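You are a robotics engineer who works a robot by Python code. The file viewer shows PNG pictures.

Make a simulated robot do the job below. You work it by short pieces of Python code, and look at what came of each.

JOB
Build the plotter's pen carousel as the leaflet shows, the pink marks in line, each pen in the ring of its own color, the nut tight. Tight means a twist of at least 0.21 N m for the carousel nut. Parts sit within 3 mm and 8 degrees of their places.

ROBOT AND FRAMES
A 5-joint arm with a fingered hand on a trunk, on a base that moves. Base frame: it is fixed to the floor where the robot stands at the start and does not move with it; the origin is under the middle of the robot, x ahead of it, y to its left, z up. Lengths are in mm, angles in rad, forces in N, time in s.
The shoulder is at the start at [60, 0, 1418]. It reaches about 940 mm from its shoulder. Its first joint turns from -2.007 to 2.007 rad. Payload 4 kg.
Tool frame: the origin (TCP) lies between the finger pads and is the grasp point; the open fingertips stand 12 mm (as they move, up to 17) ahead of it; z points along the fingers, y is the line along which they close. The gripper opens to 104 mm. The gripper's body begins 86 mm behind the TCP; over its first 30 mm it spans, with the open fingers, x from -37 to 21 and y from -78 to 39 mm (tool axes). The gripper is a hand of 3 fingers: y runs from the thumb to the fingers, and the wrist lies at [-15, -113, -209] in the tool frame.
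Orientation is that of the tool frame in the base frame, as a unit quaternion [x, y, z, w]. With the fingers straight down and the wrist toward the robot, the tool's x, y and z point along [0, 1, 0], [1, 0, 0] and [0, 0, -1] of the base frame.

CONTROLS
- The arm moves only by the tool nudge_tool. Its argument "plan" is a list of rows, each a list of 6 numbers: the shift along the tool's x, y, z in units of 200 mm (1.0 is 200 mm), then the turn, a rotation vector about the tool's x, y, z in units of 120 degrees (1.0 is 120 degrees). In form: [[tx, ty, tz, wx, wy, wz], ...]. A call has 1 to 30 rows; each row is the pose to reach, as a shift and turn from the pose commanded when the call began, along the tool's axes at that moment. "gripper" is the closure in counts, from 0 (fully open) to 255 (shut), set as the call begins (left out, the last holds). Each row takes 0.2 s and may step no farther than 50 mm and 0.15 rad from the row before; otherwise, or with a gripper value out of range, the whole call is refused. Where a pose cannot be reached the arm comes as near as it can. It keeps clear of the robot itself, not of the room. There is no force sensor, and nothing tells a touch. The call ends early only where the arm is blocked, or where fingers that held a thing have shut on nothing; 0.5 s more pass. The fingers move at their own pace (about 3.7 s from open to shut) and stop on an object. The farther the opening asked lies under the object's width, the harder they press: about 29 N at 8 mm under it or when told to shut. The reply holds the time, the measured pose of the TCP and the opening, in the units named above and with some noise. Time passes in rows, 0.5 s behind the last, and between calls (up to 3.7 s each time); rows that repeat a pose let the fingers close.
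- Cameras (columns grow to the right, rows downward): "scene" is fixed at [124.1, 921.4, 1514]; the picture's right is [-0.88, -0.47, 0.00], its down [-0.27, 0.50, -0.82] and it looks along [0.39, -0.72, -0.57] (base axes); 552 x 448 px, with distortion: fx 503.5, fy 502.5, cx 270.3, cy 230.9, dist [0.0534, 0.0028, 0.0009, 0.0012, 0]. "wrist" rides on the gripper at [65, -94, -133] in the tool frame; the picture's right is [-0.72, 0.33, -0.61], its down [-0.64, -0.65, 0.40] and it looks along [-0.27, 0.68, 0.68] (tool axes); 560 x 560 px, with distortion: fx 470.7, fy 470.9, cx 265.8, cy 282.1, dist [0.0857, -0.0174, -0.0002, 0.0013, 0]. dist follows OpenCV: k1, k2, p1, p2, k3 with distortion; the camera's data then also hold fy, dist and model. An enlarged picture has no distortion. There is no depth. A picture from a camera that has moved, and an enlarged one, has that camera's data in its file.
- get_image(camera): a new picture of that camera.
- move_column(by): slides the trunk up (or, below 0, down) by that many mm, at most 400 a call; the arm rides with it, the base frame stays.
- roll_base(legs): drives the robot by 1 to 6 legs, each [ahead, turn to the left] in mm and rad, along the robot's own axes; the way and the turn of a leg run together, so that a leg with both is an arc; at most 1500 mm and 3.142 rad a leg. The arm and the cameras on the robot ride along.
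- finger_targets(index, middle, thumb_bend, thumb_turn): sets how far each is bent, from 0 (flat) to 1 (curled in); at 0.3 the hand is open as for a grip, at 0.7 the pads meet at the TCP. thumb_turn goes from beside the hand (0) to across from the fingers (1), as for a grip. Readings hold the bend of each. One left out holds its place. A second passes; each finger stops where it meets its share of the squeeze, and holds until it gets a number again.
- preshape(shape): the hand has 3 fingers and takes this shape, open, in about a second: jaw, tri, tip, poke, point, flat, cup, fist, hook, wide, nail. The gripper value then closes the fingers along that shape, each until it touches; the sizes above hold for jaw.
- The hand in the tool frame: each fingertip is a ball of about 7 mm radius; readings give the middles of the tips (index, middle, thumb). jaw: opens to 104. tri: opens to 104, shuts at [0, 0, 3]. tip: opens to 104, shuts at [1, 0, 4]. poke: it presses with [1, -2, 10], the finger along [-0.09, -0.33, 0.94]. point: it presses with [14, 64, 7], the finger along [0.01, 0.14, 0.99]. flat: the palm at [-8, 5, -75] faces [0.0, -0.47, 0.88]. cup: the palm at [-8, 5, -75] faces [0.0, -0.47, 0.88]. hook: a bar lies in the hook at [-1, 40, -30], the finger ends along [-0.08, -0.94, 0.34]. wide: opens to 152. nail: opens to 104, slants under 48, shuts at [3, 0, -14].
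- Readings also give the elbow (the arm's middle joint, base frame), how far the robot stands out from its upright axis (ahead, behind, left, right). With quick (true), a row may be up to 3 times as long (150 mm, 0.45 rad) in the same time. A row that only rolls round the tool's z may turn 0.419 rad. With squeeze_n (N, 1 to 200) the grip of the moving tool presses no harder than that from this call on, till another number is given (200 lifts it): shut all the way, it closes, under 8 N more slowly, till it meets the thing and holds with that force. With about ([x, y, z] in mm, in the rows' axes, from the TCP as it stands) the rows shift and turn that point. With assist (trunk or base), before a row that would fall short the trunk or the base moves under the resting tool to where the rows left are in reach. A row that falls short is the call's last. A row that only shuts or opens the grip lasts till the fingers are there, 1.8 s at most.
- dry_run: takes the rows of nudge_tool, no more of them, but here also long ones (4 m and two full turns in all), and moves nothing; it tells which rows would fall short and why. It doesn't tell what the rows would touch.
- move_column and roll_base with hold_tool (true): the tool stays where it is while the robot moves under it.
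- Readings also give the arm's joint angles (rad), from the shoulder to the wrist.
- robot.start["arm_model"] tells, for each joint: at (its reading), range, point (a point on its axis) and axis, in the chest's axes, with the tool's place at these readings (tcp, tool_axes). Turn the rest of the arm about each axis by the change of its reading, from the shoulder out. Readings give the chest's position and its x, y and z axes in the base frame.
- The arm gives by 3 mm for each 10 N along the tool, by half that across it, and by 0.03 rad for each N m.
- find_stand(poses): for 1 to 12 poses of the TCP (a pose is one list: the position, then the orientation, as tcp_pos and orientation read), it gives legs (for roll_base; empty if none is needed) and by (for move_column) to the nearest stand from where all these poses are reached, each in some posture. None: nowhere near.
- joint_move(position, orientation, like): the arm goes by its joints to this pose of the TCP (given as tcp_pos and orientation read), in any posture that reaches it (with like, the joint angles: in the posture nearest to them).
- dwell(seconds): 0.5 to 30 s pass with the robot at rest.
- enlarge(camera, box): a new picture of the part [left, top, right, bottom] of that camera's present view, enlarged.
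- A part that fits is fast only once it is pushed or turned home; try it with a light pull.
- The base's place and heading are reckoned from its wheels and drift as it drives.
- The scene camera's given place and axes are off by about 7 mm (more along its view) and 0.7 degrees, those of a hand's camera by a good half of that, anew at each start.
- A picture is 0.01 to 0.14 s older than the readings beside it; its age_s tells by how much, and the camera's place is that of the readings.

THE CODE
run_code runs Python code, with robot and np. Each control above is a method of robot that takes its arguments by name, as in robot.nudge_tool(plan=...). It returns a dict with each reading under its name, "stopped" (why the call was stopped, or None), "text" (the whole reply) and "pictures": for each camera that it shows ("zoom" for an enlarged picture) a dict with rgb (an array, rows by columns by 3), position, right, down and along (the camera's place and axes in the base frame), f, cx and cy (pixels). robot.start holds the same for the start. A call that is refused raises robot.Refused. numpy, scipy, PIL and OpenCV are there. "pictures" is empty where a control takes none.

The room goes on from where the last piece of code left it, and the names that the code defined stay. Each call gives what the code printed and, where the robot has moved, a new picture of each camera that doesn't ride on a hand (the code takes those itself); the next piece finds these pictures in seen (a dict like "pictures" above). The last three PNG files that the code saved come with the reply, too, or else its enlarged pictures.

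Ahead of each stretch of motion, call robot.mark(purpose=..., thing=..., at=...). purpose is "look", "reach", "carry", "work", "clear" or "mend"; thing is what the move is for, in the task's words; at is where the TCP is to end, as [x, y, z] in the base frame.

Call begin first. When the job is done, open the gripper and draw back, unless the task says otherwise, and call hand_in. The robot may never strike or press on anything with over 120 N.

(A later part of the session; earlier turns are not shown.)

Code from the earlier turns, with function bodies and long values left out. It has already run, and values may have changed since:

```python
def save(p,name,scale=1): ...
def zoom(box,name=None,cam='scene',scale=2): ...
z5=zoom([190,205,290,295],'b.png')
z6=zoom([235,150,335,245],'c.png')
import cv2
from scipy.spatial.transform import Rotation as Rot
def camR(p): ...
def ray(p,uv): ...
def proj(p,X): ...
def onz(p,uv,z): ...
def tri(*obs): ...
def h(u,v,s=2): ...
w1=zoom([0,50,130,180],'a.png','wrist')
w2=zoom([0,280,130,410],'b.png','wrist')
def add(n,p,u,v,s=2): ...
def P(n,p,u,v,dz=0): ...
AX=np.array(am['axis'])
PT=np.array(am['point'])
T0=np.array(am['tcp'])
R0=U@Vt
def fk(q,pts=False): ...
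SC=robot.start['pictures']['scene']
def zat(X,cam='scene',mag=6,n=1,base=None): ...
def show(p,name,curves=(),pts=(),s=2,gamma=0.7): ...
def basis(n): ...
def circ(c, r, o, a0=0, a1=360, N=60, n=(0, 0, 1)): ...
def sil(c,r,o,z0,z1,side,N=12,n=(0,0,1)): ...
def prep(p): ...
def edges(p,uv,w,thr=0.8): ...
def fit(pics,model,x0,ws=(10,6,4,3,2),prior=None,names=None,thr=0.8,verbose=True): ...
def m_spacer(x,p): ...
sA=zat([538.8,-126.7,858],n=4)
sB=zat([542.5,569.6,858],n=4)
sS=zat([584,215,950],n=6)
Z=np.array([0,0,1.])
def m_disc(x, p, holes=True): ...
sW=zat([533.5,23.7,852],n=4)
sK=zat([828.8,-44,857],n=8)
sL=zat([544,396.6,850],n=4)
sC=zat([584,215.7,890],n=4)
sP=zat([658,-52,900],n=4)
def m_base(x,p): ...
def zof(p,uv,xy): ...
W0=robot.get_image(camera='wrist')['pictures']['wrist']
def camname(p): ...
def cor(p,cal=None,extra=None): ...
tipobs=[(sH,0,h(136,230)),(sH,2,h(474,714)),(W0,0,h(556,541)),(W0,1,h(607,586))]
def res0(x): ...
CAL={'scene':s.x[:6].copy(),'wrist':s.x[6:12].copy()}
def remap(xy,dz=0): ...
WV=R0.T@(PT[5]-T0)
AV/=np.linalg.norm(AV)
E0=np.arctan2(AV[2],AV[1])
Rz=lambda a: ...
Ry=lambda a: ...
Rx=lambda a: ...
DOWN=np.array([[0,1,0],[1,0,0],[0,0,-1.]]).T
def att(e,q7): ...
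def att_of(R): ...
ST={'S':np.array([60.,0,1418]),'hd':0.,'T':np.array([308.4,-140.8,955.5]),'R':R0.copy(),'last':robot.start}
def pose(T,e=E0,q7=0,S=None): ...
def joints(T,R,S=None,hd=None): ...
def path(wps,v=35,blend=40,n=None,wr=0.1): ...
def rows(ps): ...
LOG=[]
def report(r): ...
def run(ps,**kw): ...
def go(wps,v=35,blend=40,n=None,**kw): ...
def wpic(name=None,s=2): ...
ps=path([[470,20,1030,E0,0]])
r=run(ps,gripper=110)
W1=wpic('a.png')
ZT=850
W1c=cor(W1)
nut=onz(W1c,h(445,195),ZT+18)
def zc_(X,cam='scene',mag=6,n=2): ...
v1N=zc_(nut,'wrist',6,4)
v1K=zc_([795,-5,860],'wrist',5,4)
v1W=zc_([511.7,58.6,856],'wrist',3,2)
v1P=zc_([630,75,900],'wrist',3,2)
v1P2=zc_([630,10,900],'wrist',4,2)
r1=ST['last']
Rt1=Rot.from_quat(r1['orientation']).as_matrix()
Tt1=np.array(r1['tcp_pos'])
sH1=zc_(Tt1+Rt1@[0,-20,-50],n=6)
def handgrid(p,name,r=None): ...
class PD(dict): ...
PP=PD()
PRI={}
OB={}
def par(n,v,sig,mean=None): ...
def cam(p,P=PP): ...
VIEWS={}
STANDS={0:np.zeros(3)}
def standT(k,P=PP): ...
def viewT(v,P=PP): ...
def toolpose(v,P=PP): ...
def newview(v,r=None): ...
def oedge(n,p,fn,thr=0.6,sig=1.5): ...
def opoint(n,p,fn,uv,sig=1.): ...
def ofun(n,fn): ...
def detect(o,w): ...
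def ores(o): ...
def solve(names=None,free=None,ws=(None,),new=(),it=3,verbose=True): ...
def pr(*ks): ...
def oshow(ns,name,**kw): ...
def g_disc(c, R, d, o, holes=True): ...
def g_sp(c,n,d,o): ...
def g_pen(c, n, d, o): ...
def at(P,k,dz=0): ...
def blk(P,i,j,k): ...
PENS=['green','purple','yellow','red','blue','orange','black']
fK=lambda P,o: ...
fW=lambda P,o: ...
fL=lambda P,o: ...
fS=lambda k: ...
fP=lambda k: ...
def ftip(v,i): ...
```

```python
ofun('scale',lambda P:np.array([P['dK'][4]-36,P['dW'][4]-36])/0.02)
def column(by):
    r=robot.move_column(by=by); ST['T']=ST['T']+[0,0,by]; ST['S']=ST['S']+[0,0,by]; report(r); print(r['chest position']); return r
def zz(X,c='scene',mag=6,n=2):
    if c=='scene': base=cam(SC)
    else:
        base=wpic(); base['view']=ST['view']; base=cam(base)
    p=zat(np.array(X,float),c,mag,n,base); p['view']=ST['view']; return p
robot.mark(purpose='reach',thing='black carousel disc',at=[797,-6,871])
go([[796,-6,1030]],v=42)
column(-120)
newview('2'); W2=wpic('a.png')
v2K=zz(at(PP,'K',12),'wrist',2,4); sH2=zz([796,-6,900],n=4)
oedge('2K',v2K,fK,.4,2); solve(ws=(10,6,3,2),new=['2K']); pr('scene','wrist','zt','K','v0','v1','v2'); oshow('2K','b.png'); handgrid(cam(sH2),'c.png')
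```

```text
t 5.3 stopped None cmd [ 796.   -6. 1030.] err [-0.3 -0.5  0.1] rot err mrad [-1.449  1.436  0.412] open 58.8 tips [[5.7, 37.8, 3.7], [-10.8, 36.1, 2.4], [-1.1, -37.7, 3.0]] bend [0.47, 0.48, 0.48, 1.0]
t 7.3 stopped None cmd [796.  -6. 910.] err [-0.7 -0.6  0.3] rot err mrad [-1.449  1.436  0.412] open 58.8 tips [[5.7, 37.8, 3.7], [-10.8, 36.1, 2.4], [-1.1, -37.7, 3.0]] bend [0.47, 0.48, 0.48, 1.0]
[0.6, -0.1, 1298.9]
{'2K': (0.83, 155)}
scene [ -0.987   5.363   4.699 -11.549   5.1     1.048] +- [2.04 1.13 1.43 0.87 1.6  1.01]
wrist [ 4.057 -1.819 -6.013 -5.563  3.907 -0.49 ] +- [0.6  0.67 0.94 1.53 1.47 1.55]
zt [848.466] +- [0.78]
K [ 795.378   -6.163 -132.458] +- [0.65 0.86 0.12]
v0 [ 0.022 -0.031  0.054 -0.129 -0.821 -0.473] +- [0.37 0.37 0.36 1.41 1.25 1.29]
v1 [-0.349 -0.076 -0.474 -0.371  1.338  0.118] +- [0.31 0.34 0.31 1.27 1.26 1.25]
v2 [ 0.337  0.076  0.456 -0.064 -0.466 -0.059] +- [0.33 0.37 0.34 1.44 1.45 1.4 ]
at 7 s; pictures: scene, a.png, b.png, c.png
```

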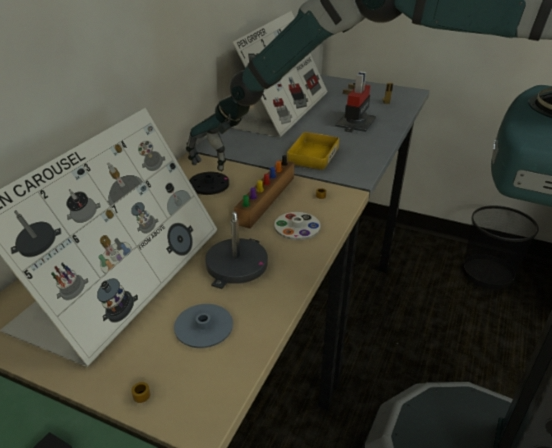

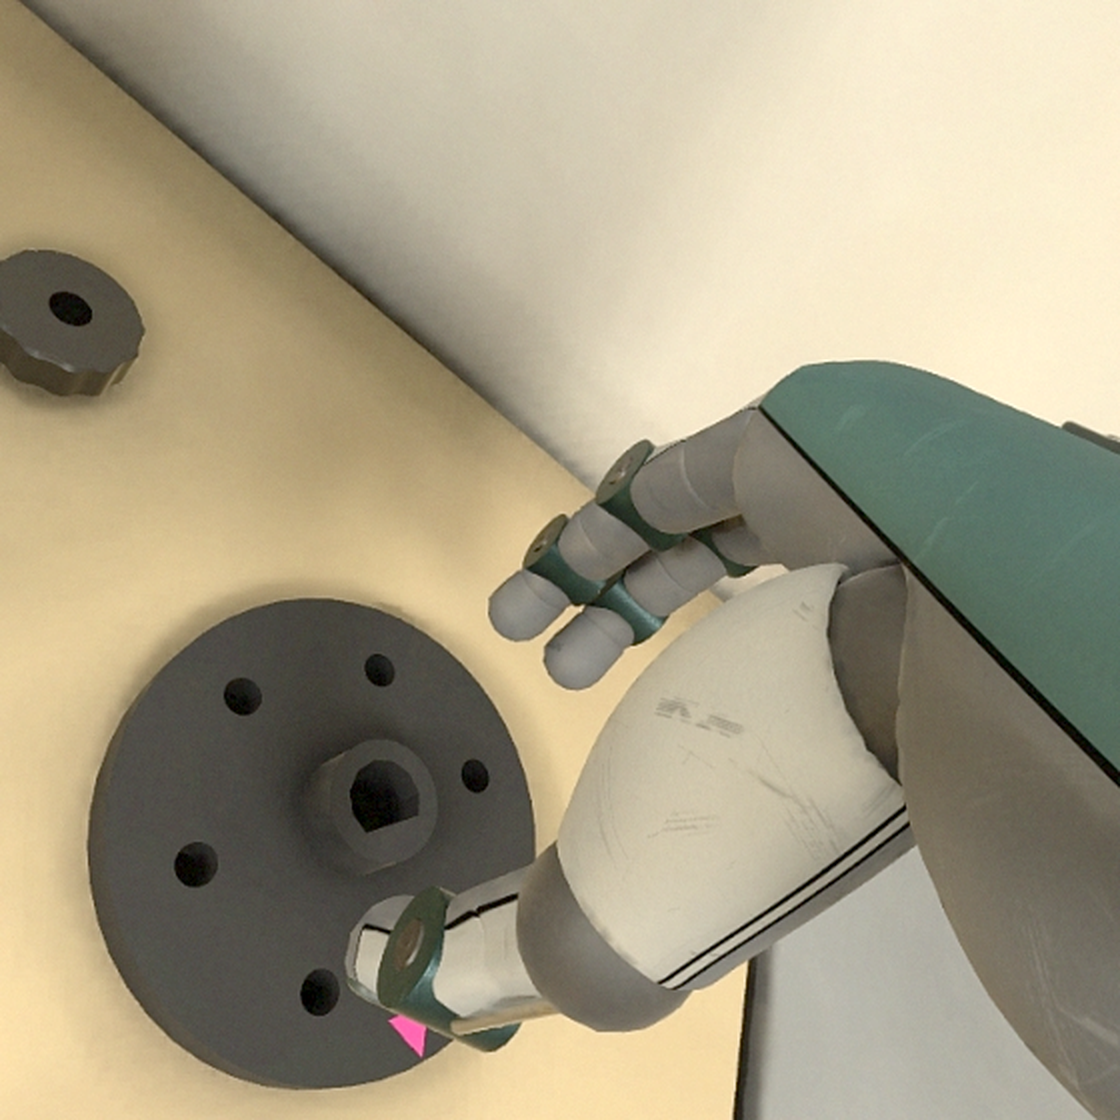

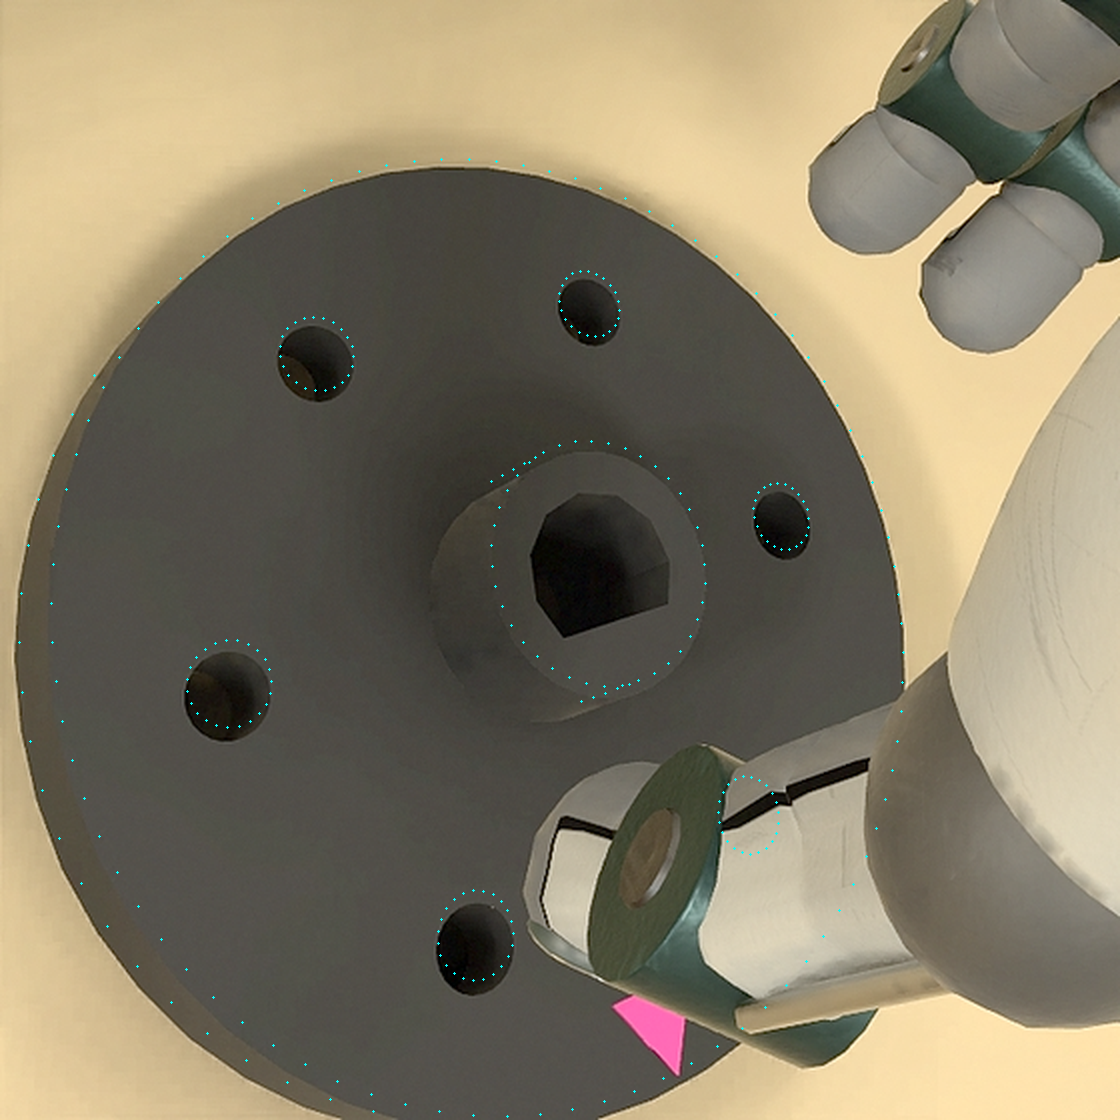

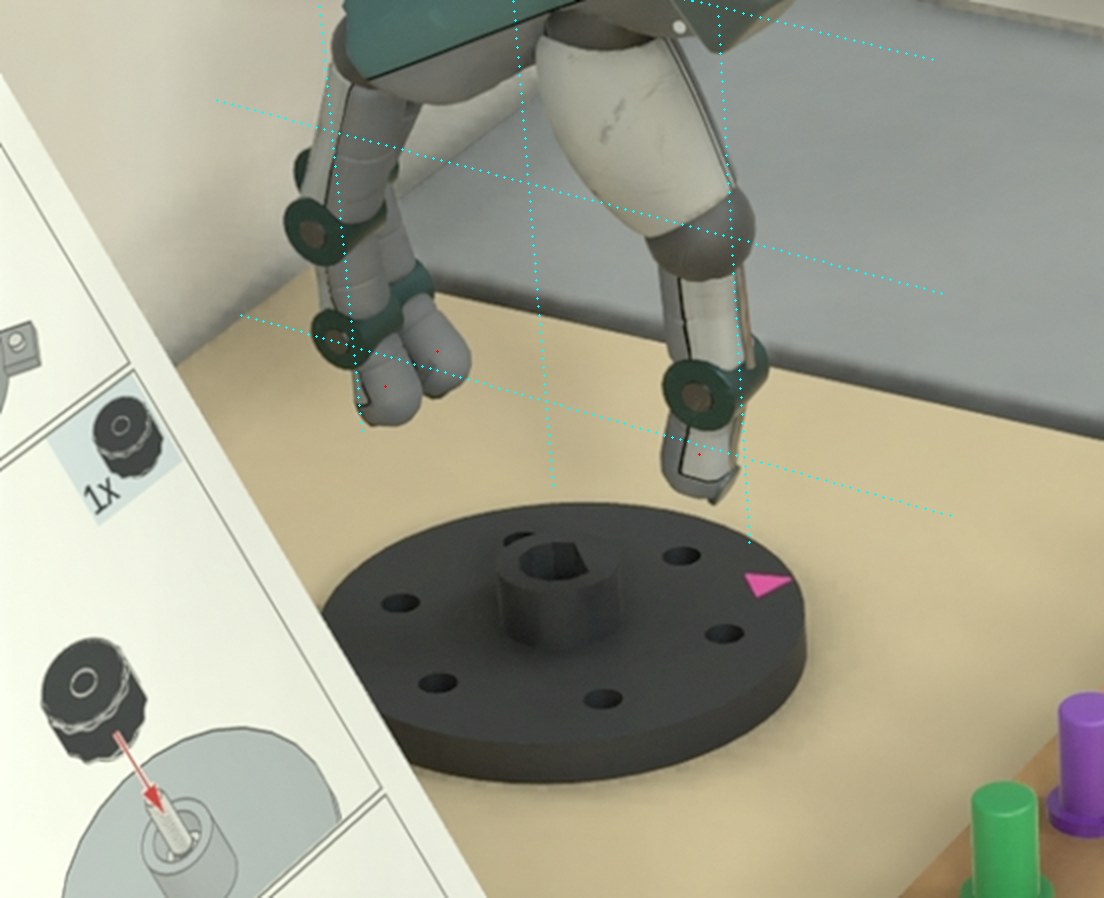

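```python
def lock(new,free,ws=(30,20,12,8,5,3,2),loosen=20):
    old={k:PRI[k] for k in free}
    for k in free:
        if k[0]=='v': PRI[k]=(PRI[k][0],PRI[k][1]*loosen)
    solve(new,free,ws,new)
    PRI.update(old)
VS=np.array([.7,.7,.7,2.5,2.5,2.5])
for v in VIEWS: PRI['v'+v]=(np.zeros(6),VS.copy())
def newview(v,r=None):
    r=r or ST['last']; VIEWS[v]=dict(T=np.array(r['tcp_pos']),R=Rot.from_quat(r['orientation']).as_matrix(),stand=ST['stand'],r=r,cT=ST['T'].copy(),cR=ST['R'].copy()); par('v'+v,np.zeros(6),VS); ST['view']=v
lock(['2K'],['v2']); pr('v2')
def ftool(v,k): return lambda P:(lambda T,R:T+R@P[k])(*toolpose(v,P))
par('hDIP',[14,42,-8],10);par('hPIP',[16,44,-35],10);par('hIP',[10,-48,-22],10)
W2['view']='2'
for k,a,b,c in [('hDIP',(162,618),(335,341),(541,545)),('hPIP',(156,488),(311,235),(619,474)),('hIP',(652,674),(697,397),(409,942))]:
    opoint(k+'1',sH1,ftool('1',k),h(*a),.7); opoint(k+'2',sH2,ftool('2',k),h(*b),.7); opoint(k+'w',W2,ftool('2',k),h(*c),.7)
opoint('t22',sH2,ftip('2',0),h(387,392),2); opoint('t23',sH2,ftip('2',2),h(697,462),2); opoint('t24',sH2,ftip('2',1),h(438,360),2)
par('N',[848.5,109.5],10); par('dN',[18,4.2],5)
v2N=zz([848.5,109.5,862],'wrist',4,3)
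fN=lambda P,o:[circ(at(P,'N',P['dN'][0]),P['dN'][1],o,N=30)]
opoint('n1',v1N,lambda P:at(P,'N',P['dN'][0]),h(565,549.5)); opoint('n2',W2,lambda P:at(P,'N',P['dN'][0]),h(70,308),.5)
par('C',[565,239.8,-176.8],10); par('dC',[64,20,8,8,3.9,128,109],3)
def g_base(P,o):
    c=at(P,'C'); d=P['dC']
    return [circ(c,d[0],o,-80,80,60),sil(c,d[0],o,3,14,1,6),sil(c,d[0],o,3,14,-1,6)]
def g_stud(P,o):
    c=at(P,'C'); d=P['dC']; return [sil(c,d[4],o,115,125,1,10),sil(c,d[4],o,115,125,-1,10)]
oedge('sC',sC,g_base); oedge('sStud',sS,g_stud)
opoint('cm',z5,lambda P:at(P,'C',P['dC'][1])+Rz(np.radians(P['C'][2]))@[61,0,0],h(787,589),2)
opoint('ctop',z5,lambda P:at(P,'C',P['dC'][5]),h(495,74),1)
opoint('csh',z5,lambda P:at(P,'C',P['dC'][6]),h(498,155),1)
solve([n for n in OB if n not in('sC','sStud')]); lock(['sC','sStud','cm'],['C','dC'],(6,4,2))
solve(ws=(2,2),new='all',verbose=False); pr('scene','wrist','zt','K','v0','v1','v2','N','dN','C','dC','dK','hDIP','hIP')
T,R=toolpose('2'); print('hub in tool',R.T@(at(PP,'K',18.5)-T))
oshow('2K','a.png'); oshow(['sC','sStud'],'b.png'); show(v2N,'c.png')
```

```text
{'2K': (0.21, 288)}
v2 [ 1.658  0.335 -0.224 -1.089 -1.992 -0.395] +- [0.13 0.16 0.2  3.16 2.92 1.89]
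{}
{'sC': (0.83, 51), 'sStud': (0.69, 20), 'cm': (0.23, 2)}
scene [  2.25    4.834   5.206 -11.211   2.481   1.655] +- [2.35 1.14 1.55 0.88 1.82 1.25]
wrist [ 4.459 -2.871 -6.743 -5.098  4.117 -1.544] +- [0.61 0.62 0.96 1.96 1.86 1.98]
zt [849.875] +- [0.78]
K [ 795.038   -5.846 -132.381] +- [0.73 0.96 0.14]
v0 [ 0.059  0.011  0.146  0.052 -1.09  -0.414] +- [0.58 0.61 0.56 2.16 1.85 1.97]
v1 [-0.861 -0.113  0.008 -1.916  2.734 -0.288] +- [0.48 0.53 0.47 1.74 1.67 1.74]
v2 [ 0.886  0.024 -0.056  0.446 -1.818 -0.224] +- [0.5  0.6  0.48 1.93 1.86 1.93]
N [852.612 109.009] +- [1.1  1.02]
dN [15.457  4.2  ] +- [0.66 5.  ]
C [ 564.767  237.294 -176.193] +- [0.85 0.98 1.62]
dC [ 63.436  18.52    8.      8.      3.837 125.696 106.836] +- [0.18 1.51 3.   3.   0.15 0.51 0.51]
dK [ 9.947 51.968 23.94  13.048 35.993  4.217] +- [0.12 0.07 0.14 0.05 0.02 0.03]
hDIP [10.486 45.251 -8.366] +- [0.93 0.75 0.74]
hIP [  7.25  -44.933 -16.899] +- [0.85 0.66 0.73]
hub in tool [ 0.736 -1.186 41.868]
at 7 s; pictures: a.png, b.png, c.png
```

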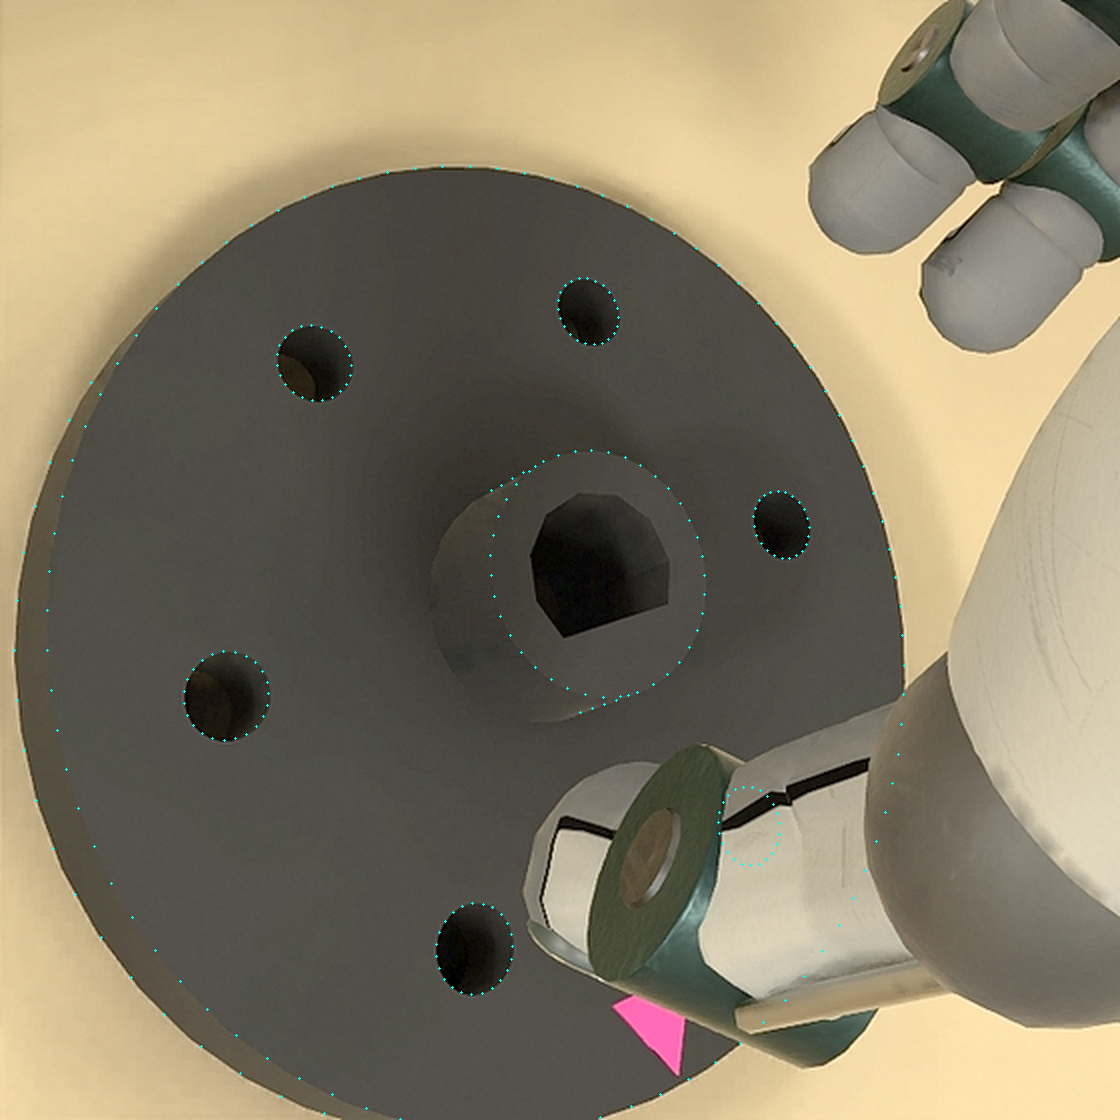

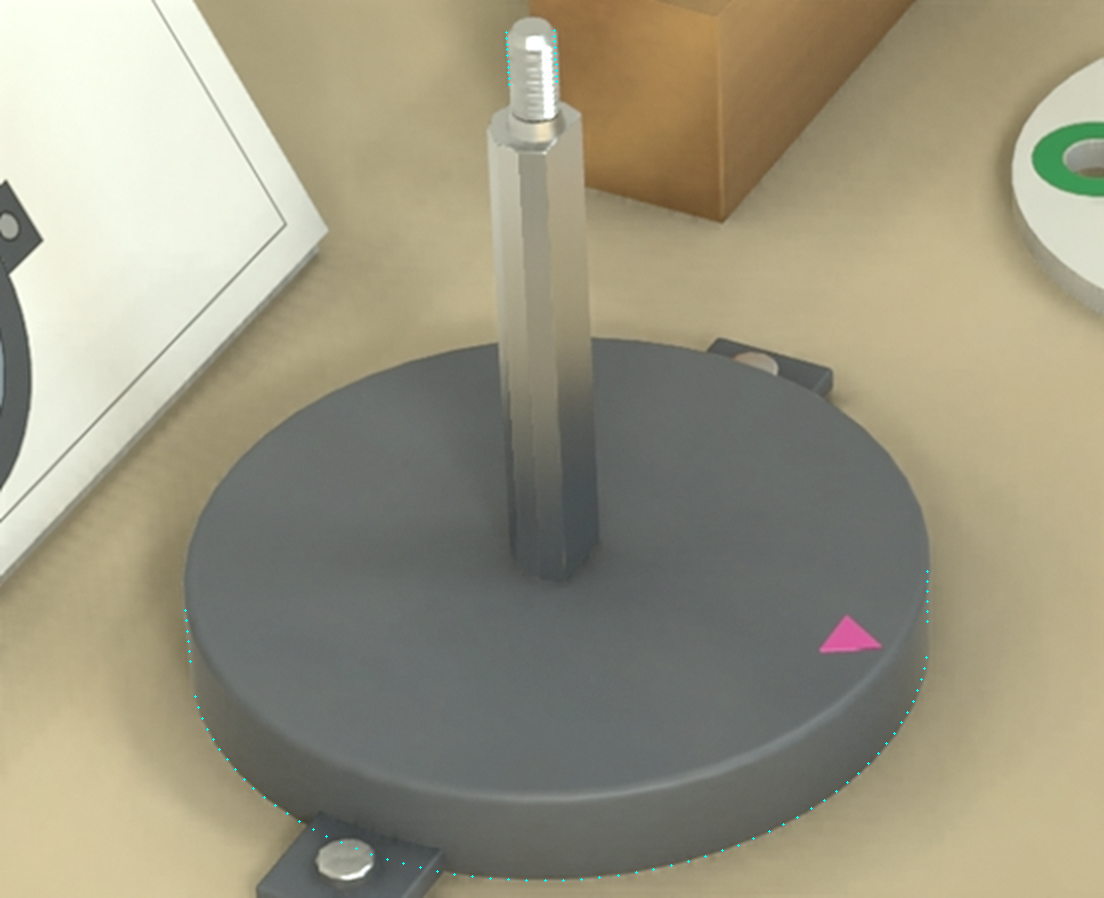

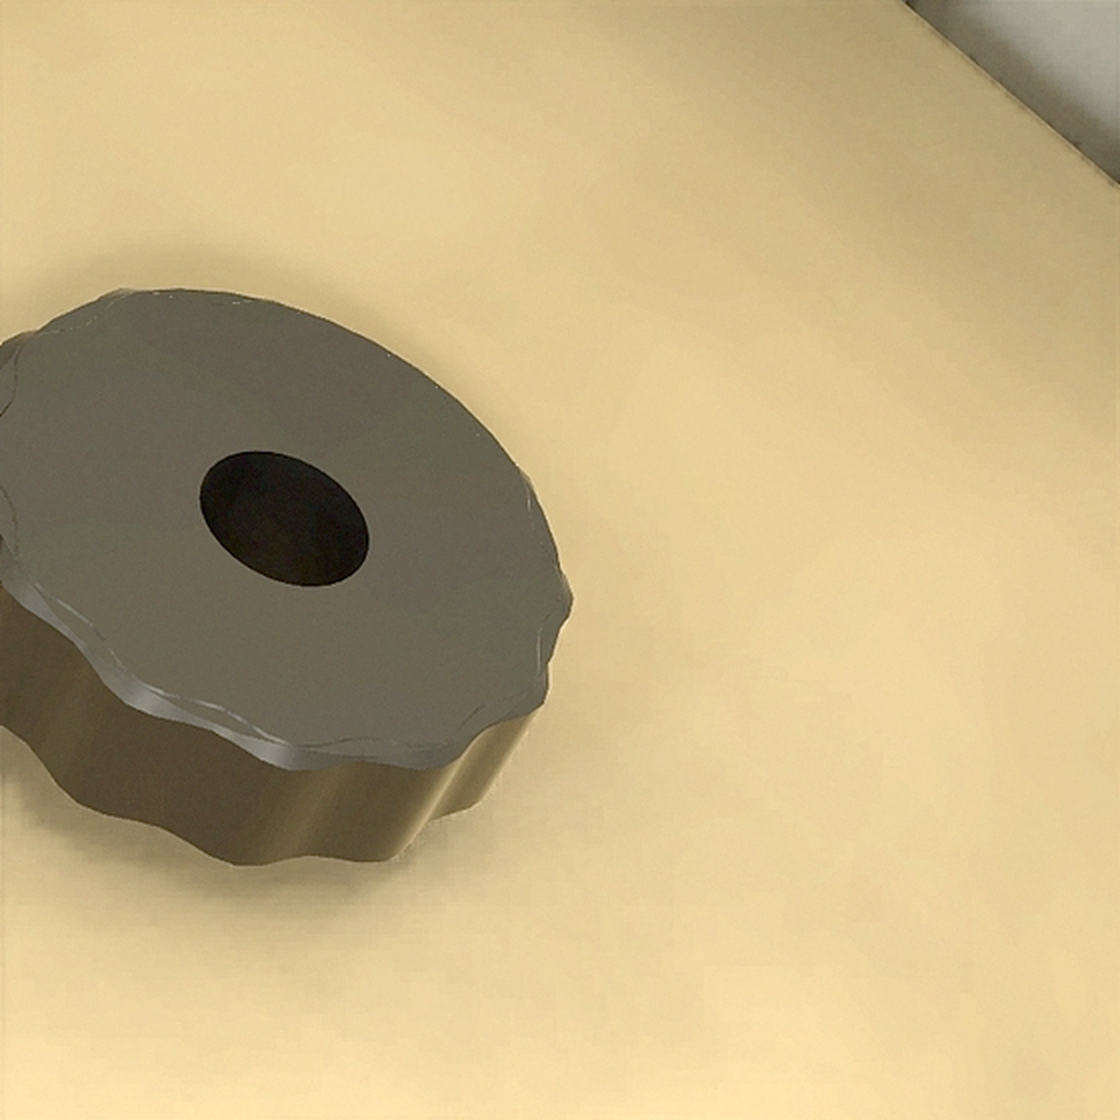

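```python
def hold(n=1,**kw): return run([(ST['T'].copy(),ST['R'].copy())]*n,**kw)
tg=ST['T']+ST['R']@[2.5,-1.2,38.4]
robot.mark(purpose='reach',thing='black carousel disc',at=[float(x) for x in tg])
go([tg],v=20,gripper=150)
r=hold(1,gripper=255,squeeze_n=18); print(r['text'])
newview('3'); v3K=zz(at(PP,'K',12),'wrist',1.7,3); sH3=zz([796,-6,885],n=4)
oedge('3K',v3K,fK,.4,2); oshow('3K','a.png'); OB.pop('3K'); oedge('tmp',sH3,fK); oshow('tmp','b.png'); OB.pop('tmp');
```

```text
t 8.6 stopped None cmd [794.872  -3.464 871.6  ] err [-1.072  1.064  0.8  ] rot err mrad [-0.147 -2.826 -0.088] open 41.9 tips [[6.9, 27.3, 4.7], [-10.3, 28.7, 3.7], [0.5, -27.8, 3.0]] bend [0.55, 0.54, 0.54, 1.0]
t 10.4 stopped None cmd [794.872  -3.464 871.6  ] err [-1.072  1.564  0.8  ] rot err mrad [ 2.717 -0.033 -0.088] open 19.4 tips [[5.7, 16.4, 3.6], [-10.9, 16.2, 2.6], [-0.9, -17.4, 2.6]] bend [0.64, 0.63, 0.63, 1.0]
clock: 10.4
tcp_pos: [793.8, -1.9, 872.4]
orientation: [0.716, 0.698, 0.001, -0.001]
opening: 19.4
shape: jaw
bend: [0.64, 0.63, 0.63, 1.0]
fingertips: [[5.7, 16.4, 3.6], [-10.9, 16.2, 2.6], [-0.9, -17.4, 2.6]]
joint angles: [0.024, 1.449, 0.0, 0.897, 0.0, 0.148, 0.002]
elbow: [401.0, -7.5, 1301.6]
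joints allow a turn about the tool's z of: [0.0, 0.0]
trunk travel left (down, up): [-811.0, 179.0]
robot x, y, heading: [-1.6, 2.1, -0.001]
stands out: [850.0, 286.0, 326.0, 326.0]
chest position: [0.5, 0.1, 1298.9]
chest axes: [[1.0, 0.0001, 0.0002], [-0.0001, 1.0, -0.0001], [-0.0002, 0.0001, 1.0]]
at 10 s; pictures: scene, a.png, b.png
```

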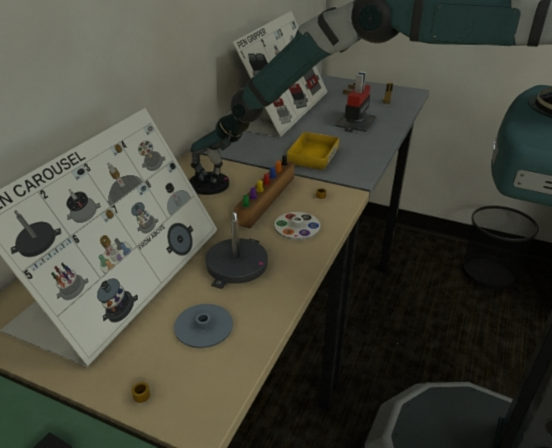

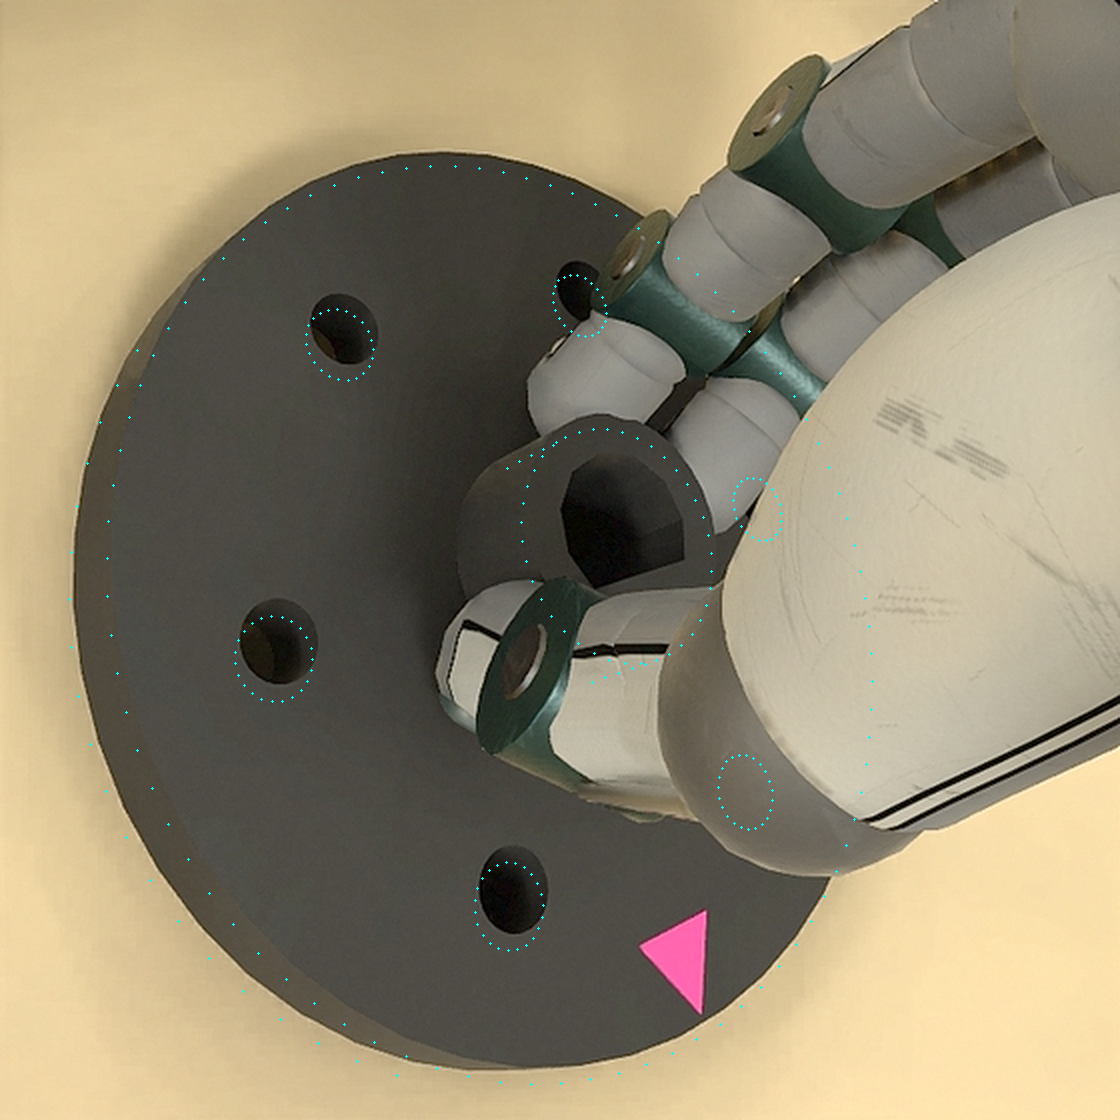

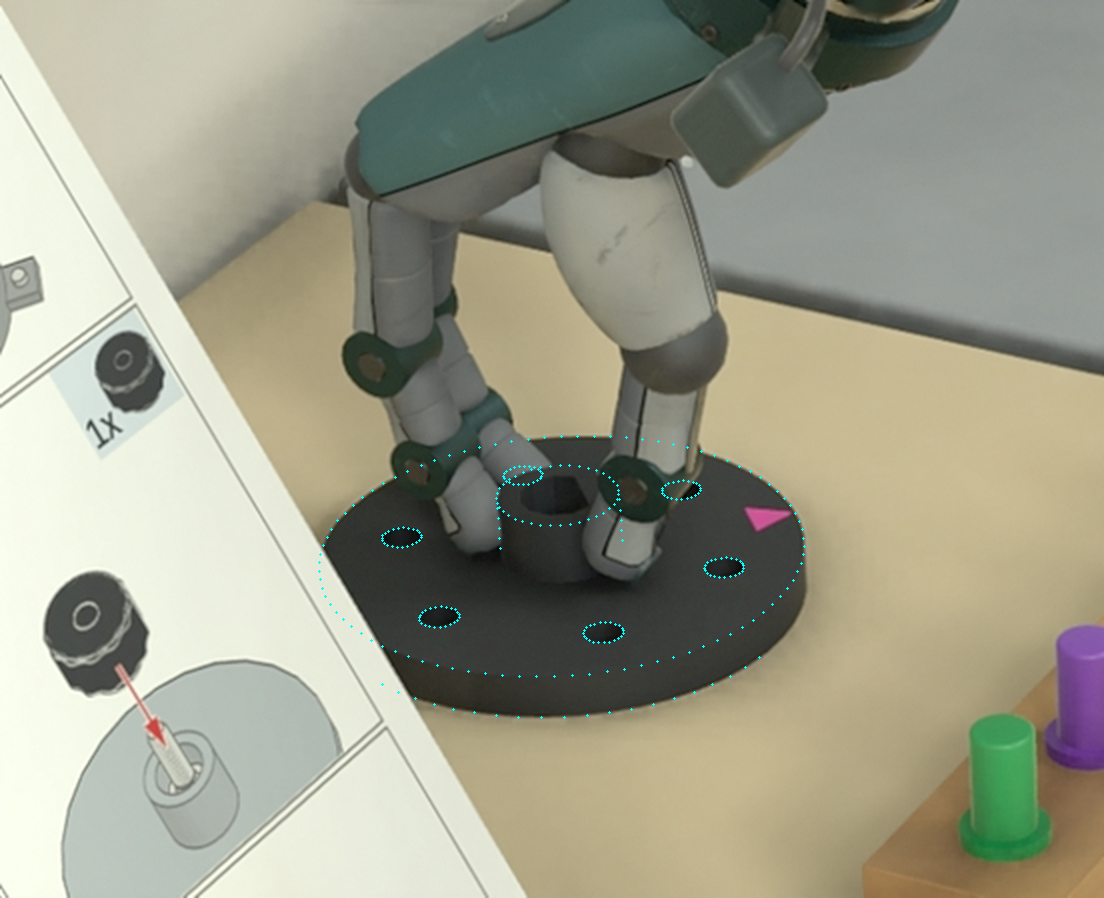

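```python
oedge('3K',v3K,fK,.4,2); lock(['3K'],['v3'],(14,8,5,3,2)); pr('v3'); OB.pop('3K')
robot.mark(purpose='carry',thing='black carousel disc',at=[565,238,910])
go([[795,-3.5,1010],[470,10,1020]],v=40,blend=90)
newview('4'); v4K=zz(ST['T']-10*Z,'wrist',1.7,3)
def roll(legs,**kw):
    x0,y0,h0=ST.get('odo',robot.start['robot x, y, heading'])
    r=robot.roll_base(legs=legs,**kw); x1,y1,h1=r['robot x, y, heading']; ST['odo']=(x1,y1,h1)
    c=np.array(r['chest position']); ca=np.array(r['chest axes']); hd=np.arctan2(ca[0][1],ca[0][0])
    S=np.r_[(c+59.2*ca[0])[:2],ST['S'][2]]; D=Rz(hd-ST['hd'])
    ST['T']=S+D@(ST['T']-ST['S']); ST['R']=D@ST['R']; ST['S']=S; ST['hd']=hd
    prev=PP['stand%d'%ST['stand']] if ST['stand'] else np.zeros(3)
    ST['stand']+=1; STANDS[ST['stand']]=np.r_[c[:2],0]; par('stand%d'%ST['stand'],prev,[20,20,30]); report(r); print(r['text']); return r
r=roll([[0,1.553]])
W5=wpic('a.png')
```

```text
{'3K': (0.22, 283)}
v3 [-1.241 -0.901 -1.184 -1.455 -1.254  0.544] +- [0.09 0.08 0.18 3.08 2.96 2.21]
t 13.5 stopped None cmd [ 470.   10. 1020.] err [-1.8 -1.4 -0.4] rot err mrad [-0.185 -2.824 -2.949] open 19.0 tips [[5.7, 16.4, 3.6], [-11.2, 16.8, 3.9], [0.1, -15.0, 2.2]] bend [0.64, 0.63, 0.63, 1.0]
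t 17.5 stopped None cmd [   6.693  469.365 1020.   ] err [ 1.007 -0.065  0.2  ] rot err mrad [-0.008 -0.167 -2.884] open 19.2 tips [[5.4, 14.6, 4.1], [-11.0, 16.3, 2.8], [-0.3, -16.5, 2.9]] bend [0.64, 0.63, 0.62, 1.0]
clock: 17.5
tcp_pos: [7.7, 469.3, 1020.2]
orientation: [0.025, 1.0, 0.0, 0.0]
opening: 19.2
shape: jaw
bend: [0.64, 0.63, 0.62, 1.0]
fingertips: [[5.4, 14.6, 4.1], [-11.0, 16.3, 2.8], [-0.3, -16.5, 2.9]]
joint angles: [0.016, 0.525, 0.0, 2.457, 0.0, -0.489, 0.0]
elbow: [9.7, 260.9, 1573.1]
trunk travel left (down, up): [-812.0, 178.0]
robot x, y, heading: [-0.8, -2.7, 1.535]
stands out: [525.0, 286.0, 326.0, 326.0]
chest position: [0.5, 0.1, 1298.9]
chest axes: [[0.0345, 0.9994, -0.0001], [-0.9994, 0.0345, -0.0002], [-0.0001, 0.0001, 1.0]]
at 18 s; pictures: scene, a.png
```

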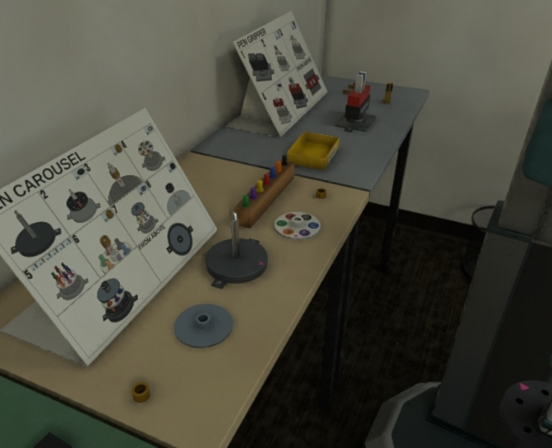

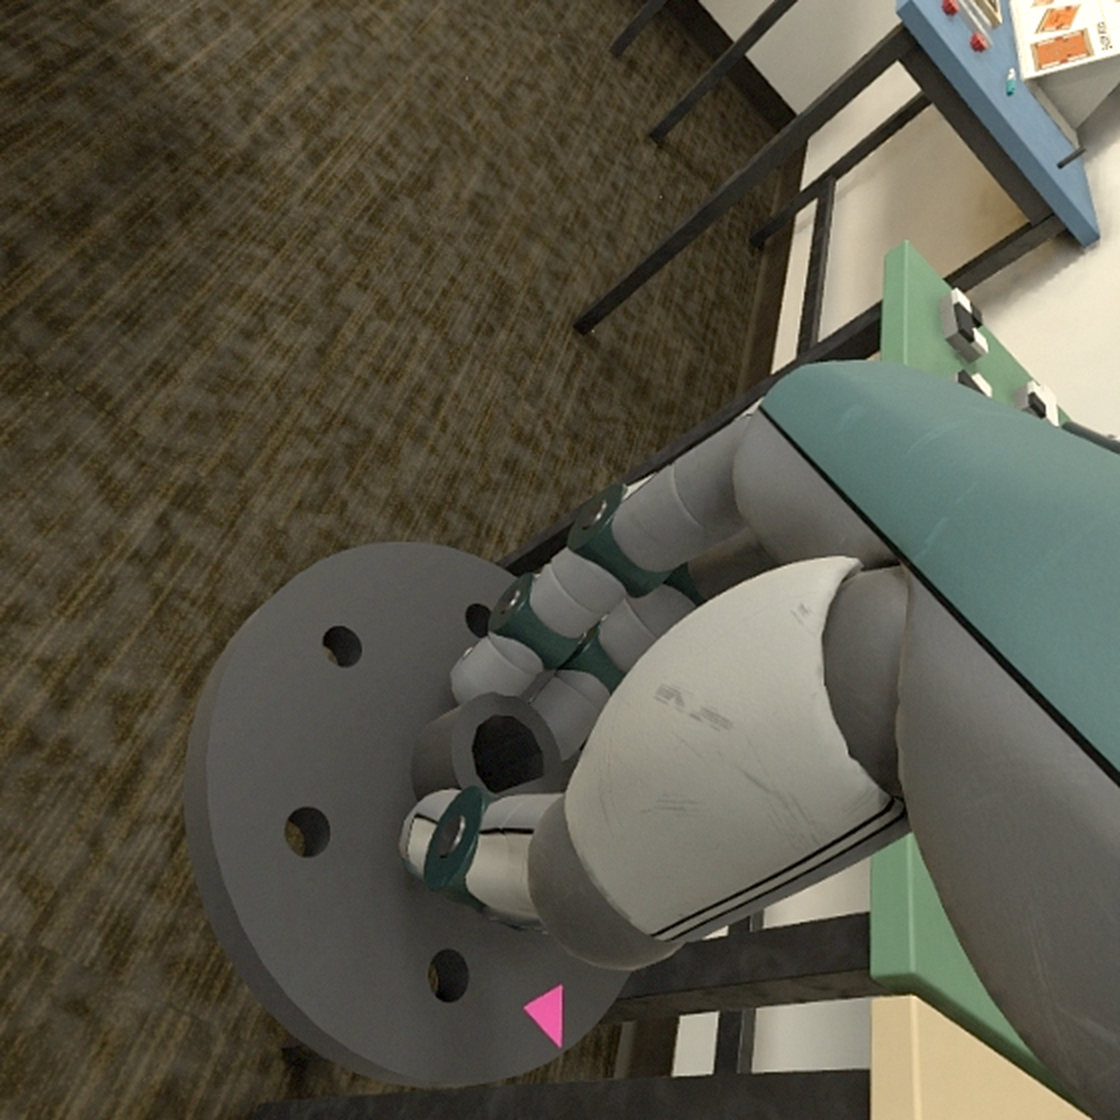

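```python
newview('5'); W5['view']='5'
def heldpose(P,v,g):
    T,R=toolpose(v,P); x=P[g]; return T+R@x[:3],R@DOWN.T@Rot.from_rotvec([x[3]/1000,x[4]/1000,0]).as_matrix()@Rz(np.radians(x[5]))
par('gK',[-2,0,21.5,0,0,-131],[10,10,10,100,100,20])
fhK=lambda v,g='gK':(lambda P,o:g_disc(*heldpose(P,v,g),P['dK'],o))
oedge('4K',v4K,fhK('4'),.4,2); lock(['4K'],['gK'],(14,8,5,3,2)); pr('gK')
s5=zz(ST['T']-10*Z,n=4); oedge('s5K',s5,fhK('5'),.4); 
opoint('tmp',SC,lambda P:(lambda c,R:c+R@[45,0,10])(*heldpose(P,'5','gK')),(524,387),.3); solve(['tmp'],['stand1']); OB.pop('tmp')
lock(['s5K'],['stand1'],(8,5,3,2)); pr('stand1'); oshow('s5K','a.png')
q=cam(W5)
for n,u,v,z in [('legG',290,1058,0),('legT',252,1105,0),('legT top',868,1072,820),('tcorner',912,997,850),('gcorner',912,985,850),('gfar',905,242,850),('blue',583,330,0)]: print(n,onz(q,h(u,v),z))
```

```text
{'4K': (0.7, 181)}
gK [  -0.449   -0.34    19.838    1.394   -3.693 -133.476] +- [0.17 0.23 0.35 5.09 4.6  0.21]
{}
{'s5K': (0.51, 111)}
stand1 [29.233  3.319 59.535] +- [1.1  0.06 2.4 ]
legG [413.549 678.409   0.   ]
legT [398.131 621.082   0.   ]
legT top [374.291 608.807 820.   ]
tcorner [365.845 641.215 850.   ]
gcorner [365.455 647.417 850.   ]
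gfar [ 277.17  1422.756  850.   ]
blue [ 255.368 2211.822    0.   ]
at 18 s; pictures: a.png
```

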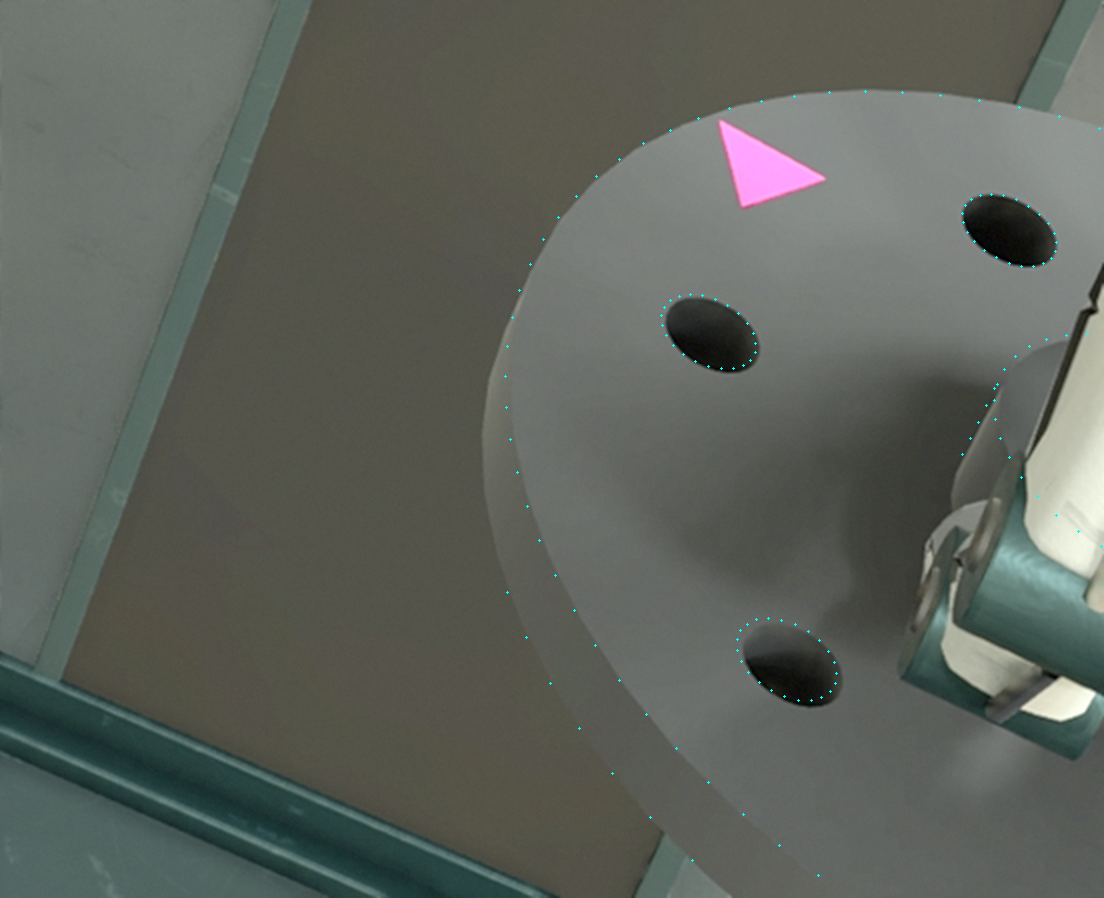

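```python
HANDPOLY=[(1120,440),(870,350),(790,360),(750,400),(600,475),(560,530),(560,555),(495,580),(480,630),(445,665),(445,715),(490,688),(535,700),(565,745),(562,785),(480,780),(415,788),(392,830),(400,880),(440,905),(540,945),(600,980),(670,965),(900,835),(940,960),(1080,1120),(1120,1120)]
def polymask(p,poly=None):
    poly=HANDPOLY if poly is None else poly
    Rw=camR(W0); pts=[]
    for u,v in poly:
        d=Rw.T@ray(W0,h(u,v))[1]; pts.append([p['f']*d[0]/d[2]+p['cx'],p['f']*d[1]/d[2]+p['cy']])
    m=np.ones(p['rgb'].shape[:2],np.uint8); cv2.fillPoly(m,[np.round(pts).astype(np.int32)],0); return m.astype(bool)
OB['4K']['mask']=polymask(v4K)
T,R=toolpose('3'); PP['gK'][:]=np.r_[R.T@(at(PP,'K')-T),0,0,-131]; print(PP['gK'])
lock(['4K'],['gK'],(14,8,5,3,2)); pr('gK'); oshow('4K','b.png')
PP['stand1'][:]=0
par('edge',[1422,641],50)
opoint('e1',W5,lambda P:np.array([420-(P['edge'][0]+166)*np.tan(np.radians(3.17)),P['edge'][0],849]),h(905,242),1)
opoint('e2',W5,lambda P:np.array([420-(P['edge'][1]+166)*np.tan(np.radians(3.17)),P['edge'][1],849]),h(912,997),2)
solve(['e1','e2'],['stand1','edge']); pr('stand1','edge')
lock(['s5K','e1','e2'],['stand1','edge'],(20,12,8,5,3,2)); pr('stand1','edge'); oshow('s5K','a.png')
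q=cam(W5)
for n,u,v,z in [('legG',290,1058,0),('legT',252,1105,0),('legT top',868,1072,800)]: print(n,onz(q,h(u,v),z))
```

```text
[  -3.013    2.528   21.34     0.       0.    -131.   ]
{'4K': (0.23, 188)}
gK [  -2.575    2.766   19.825  -10.597    8.788 -129.305] +- [0.11 0.14 0.18 4.63 4.15 0.15]
{}
stand1 [1.948 4.739 1.822] +- [ 6.1  17.42  5.66]
edge [1411.01   623.044] +- [18.52 17.5 ]
{'s5K': (0.95, 61), 'e1': (0.1, 2), 'e2': (0.08, 2)}
stand1 [1.17  6.25  0.839] +- [1.37 0.12 2.88]
edge [1411.271  624.238] +- [6.1  2.34]
legG [424.422 657.662   0.   ]
legT [405.667 601.338   0.   ]
legT top [407.232 602.638 800.   ]
at 18 s; pictures: b.png, a.png
```

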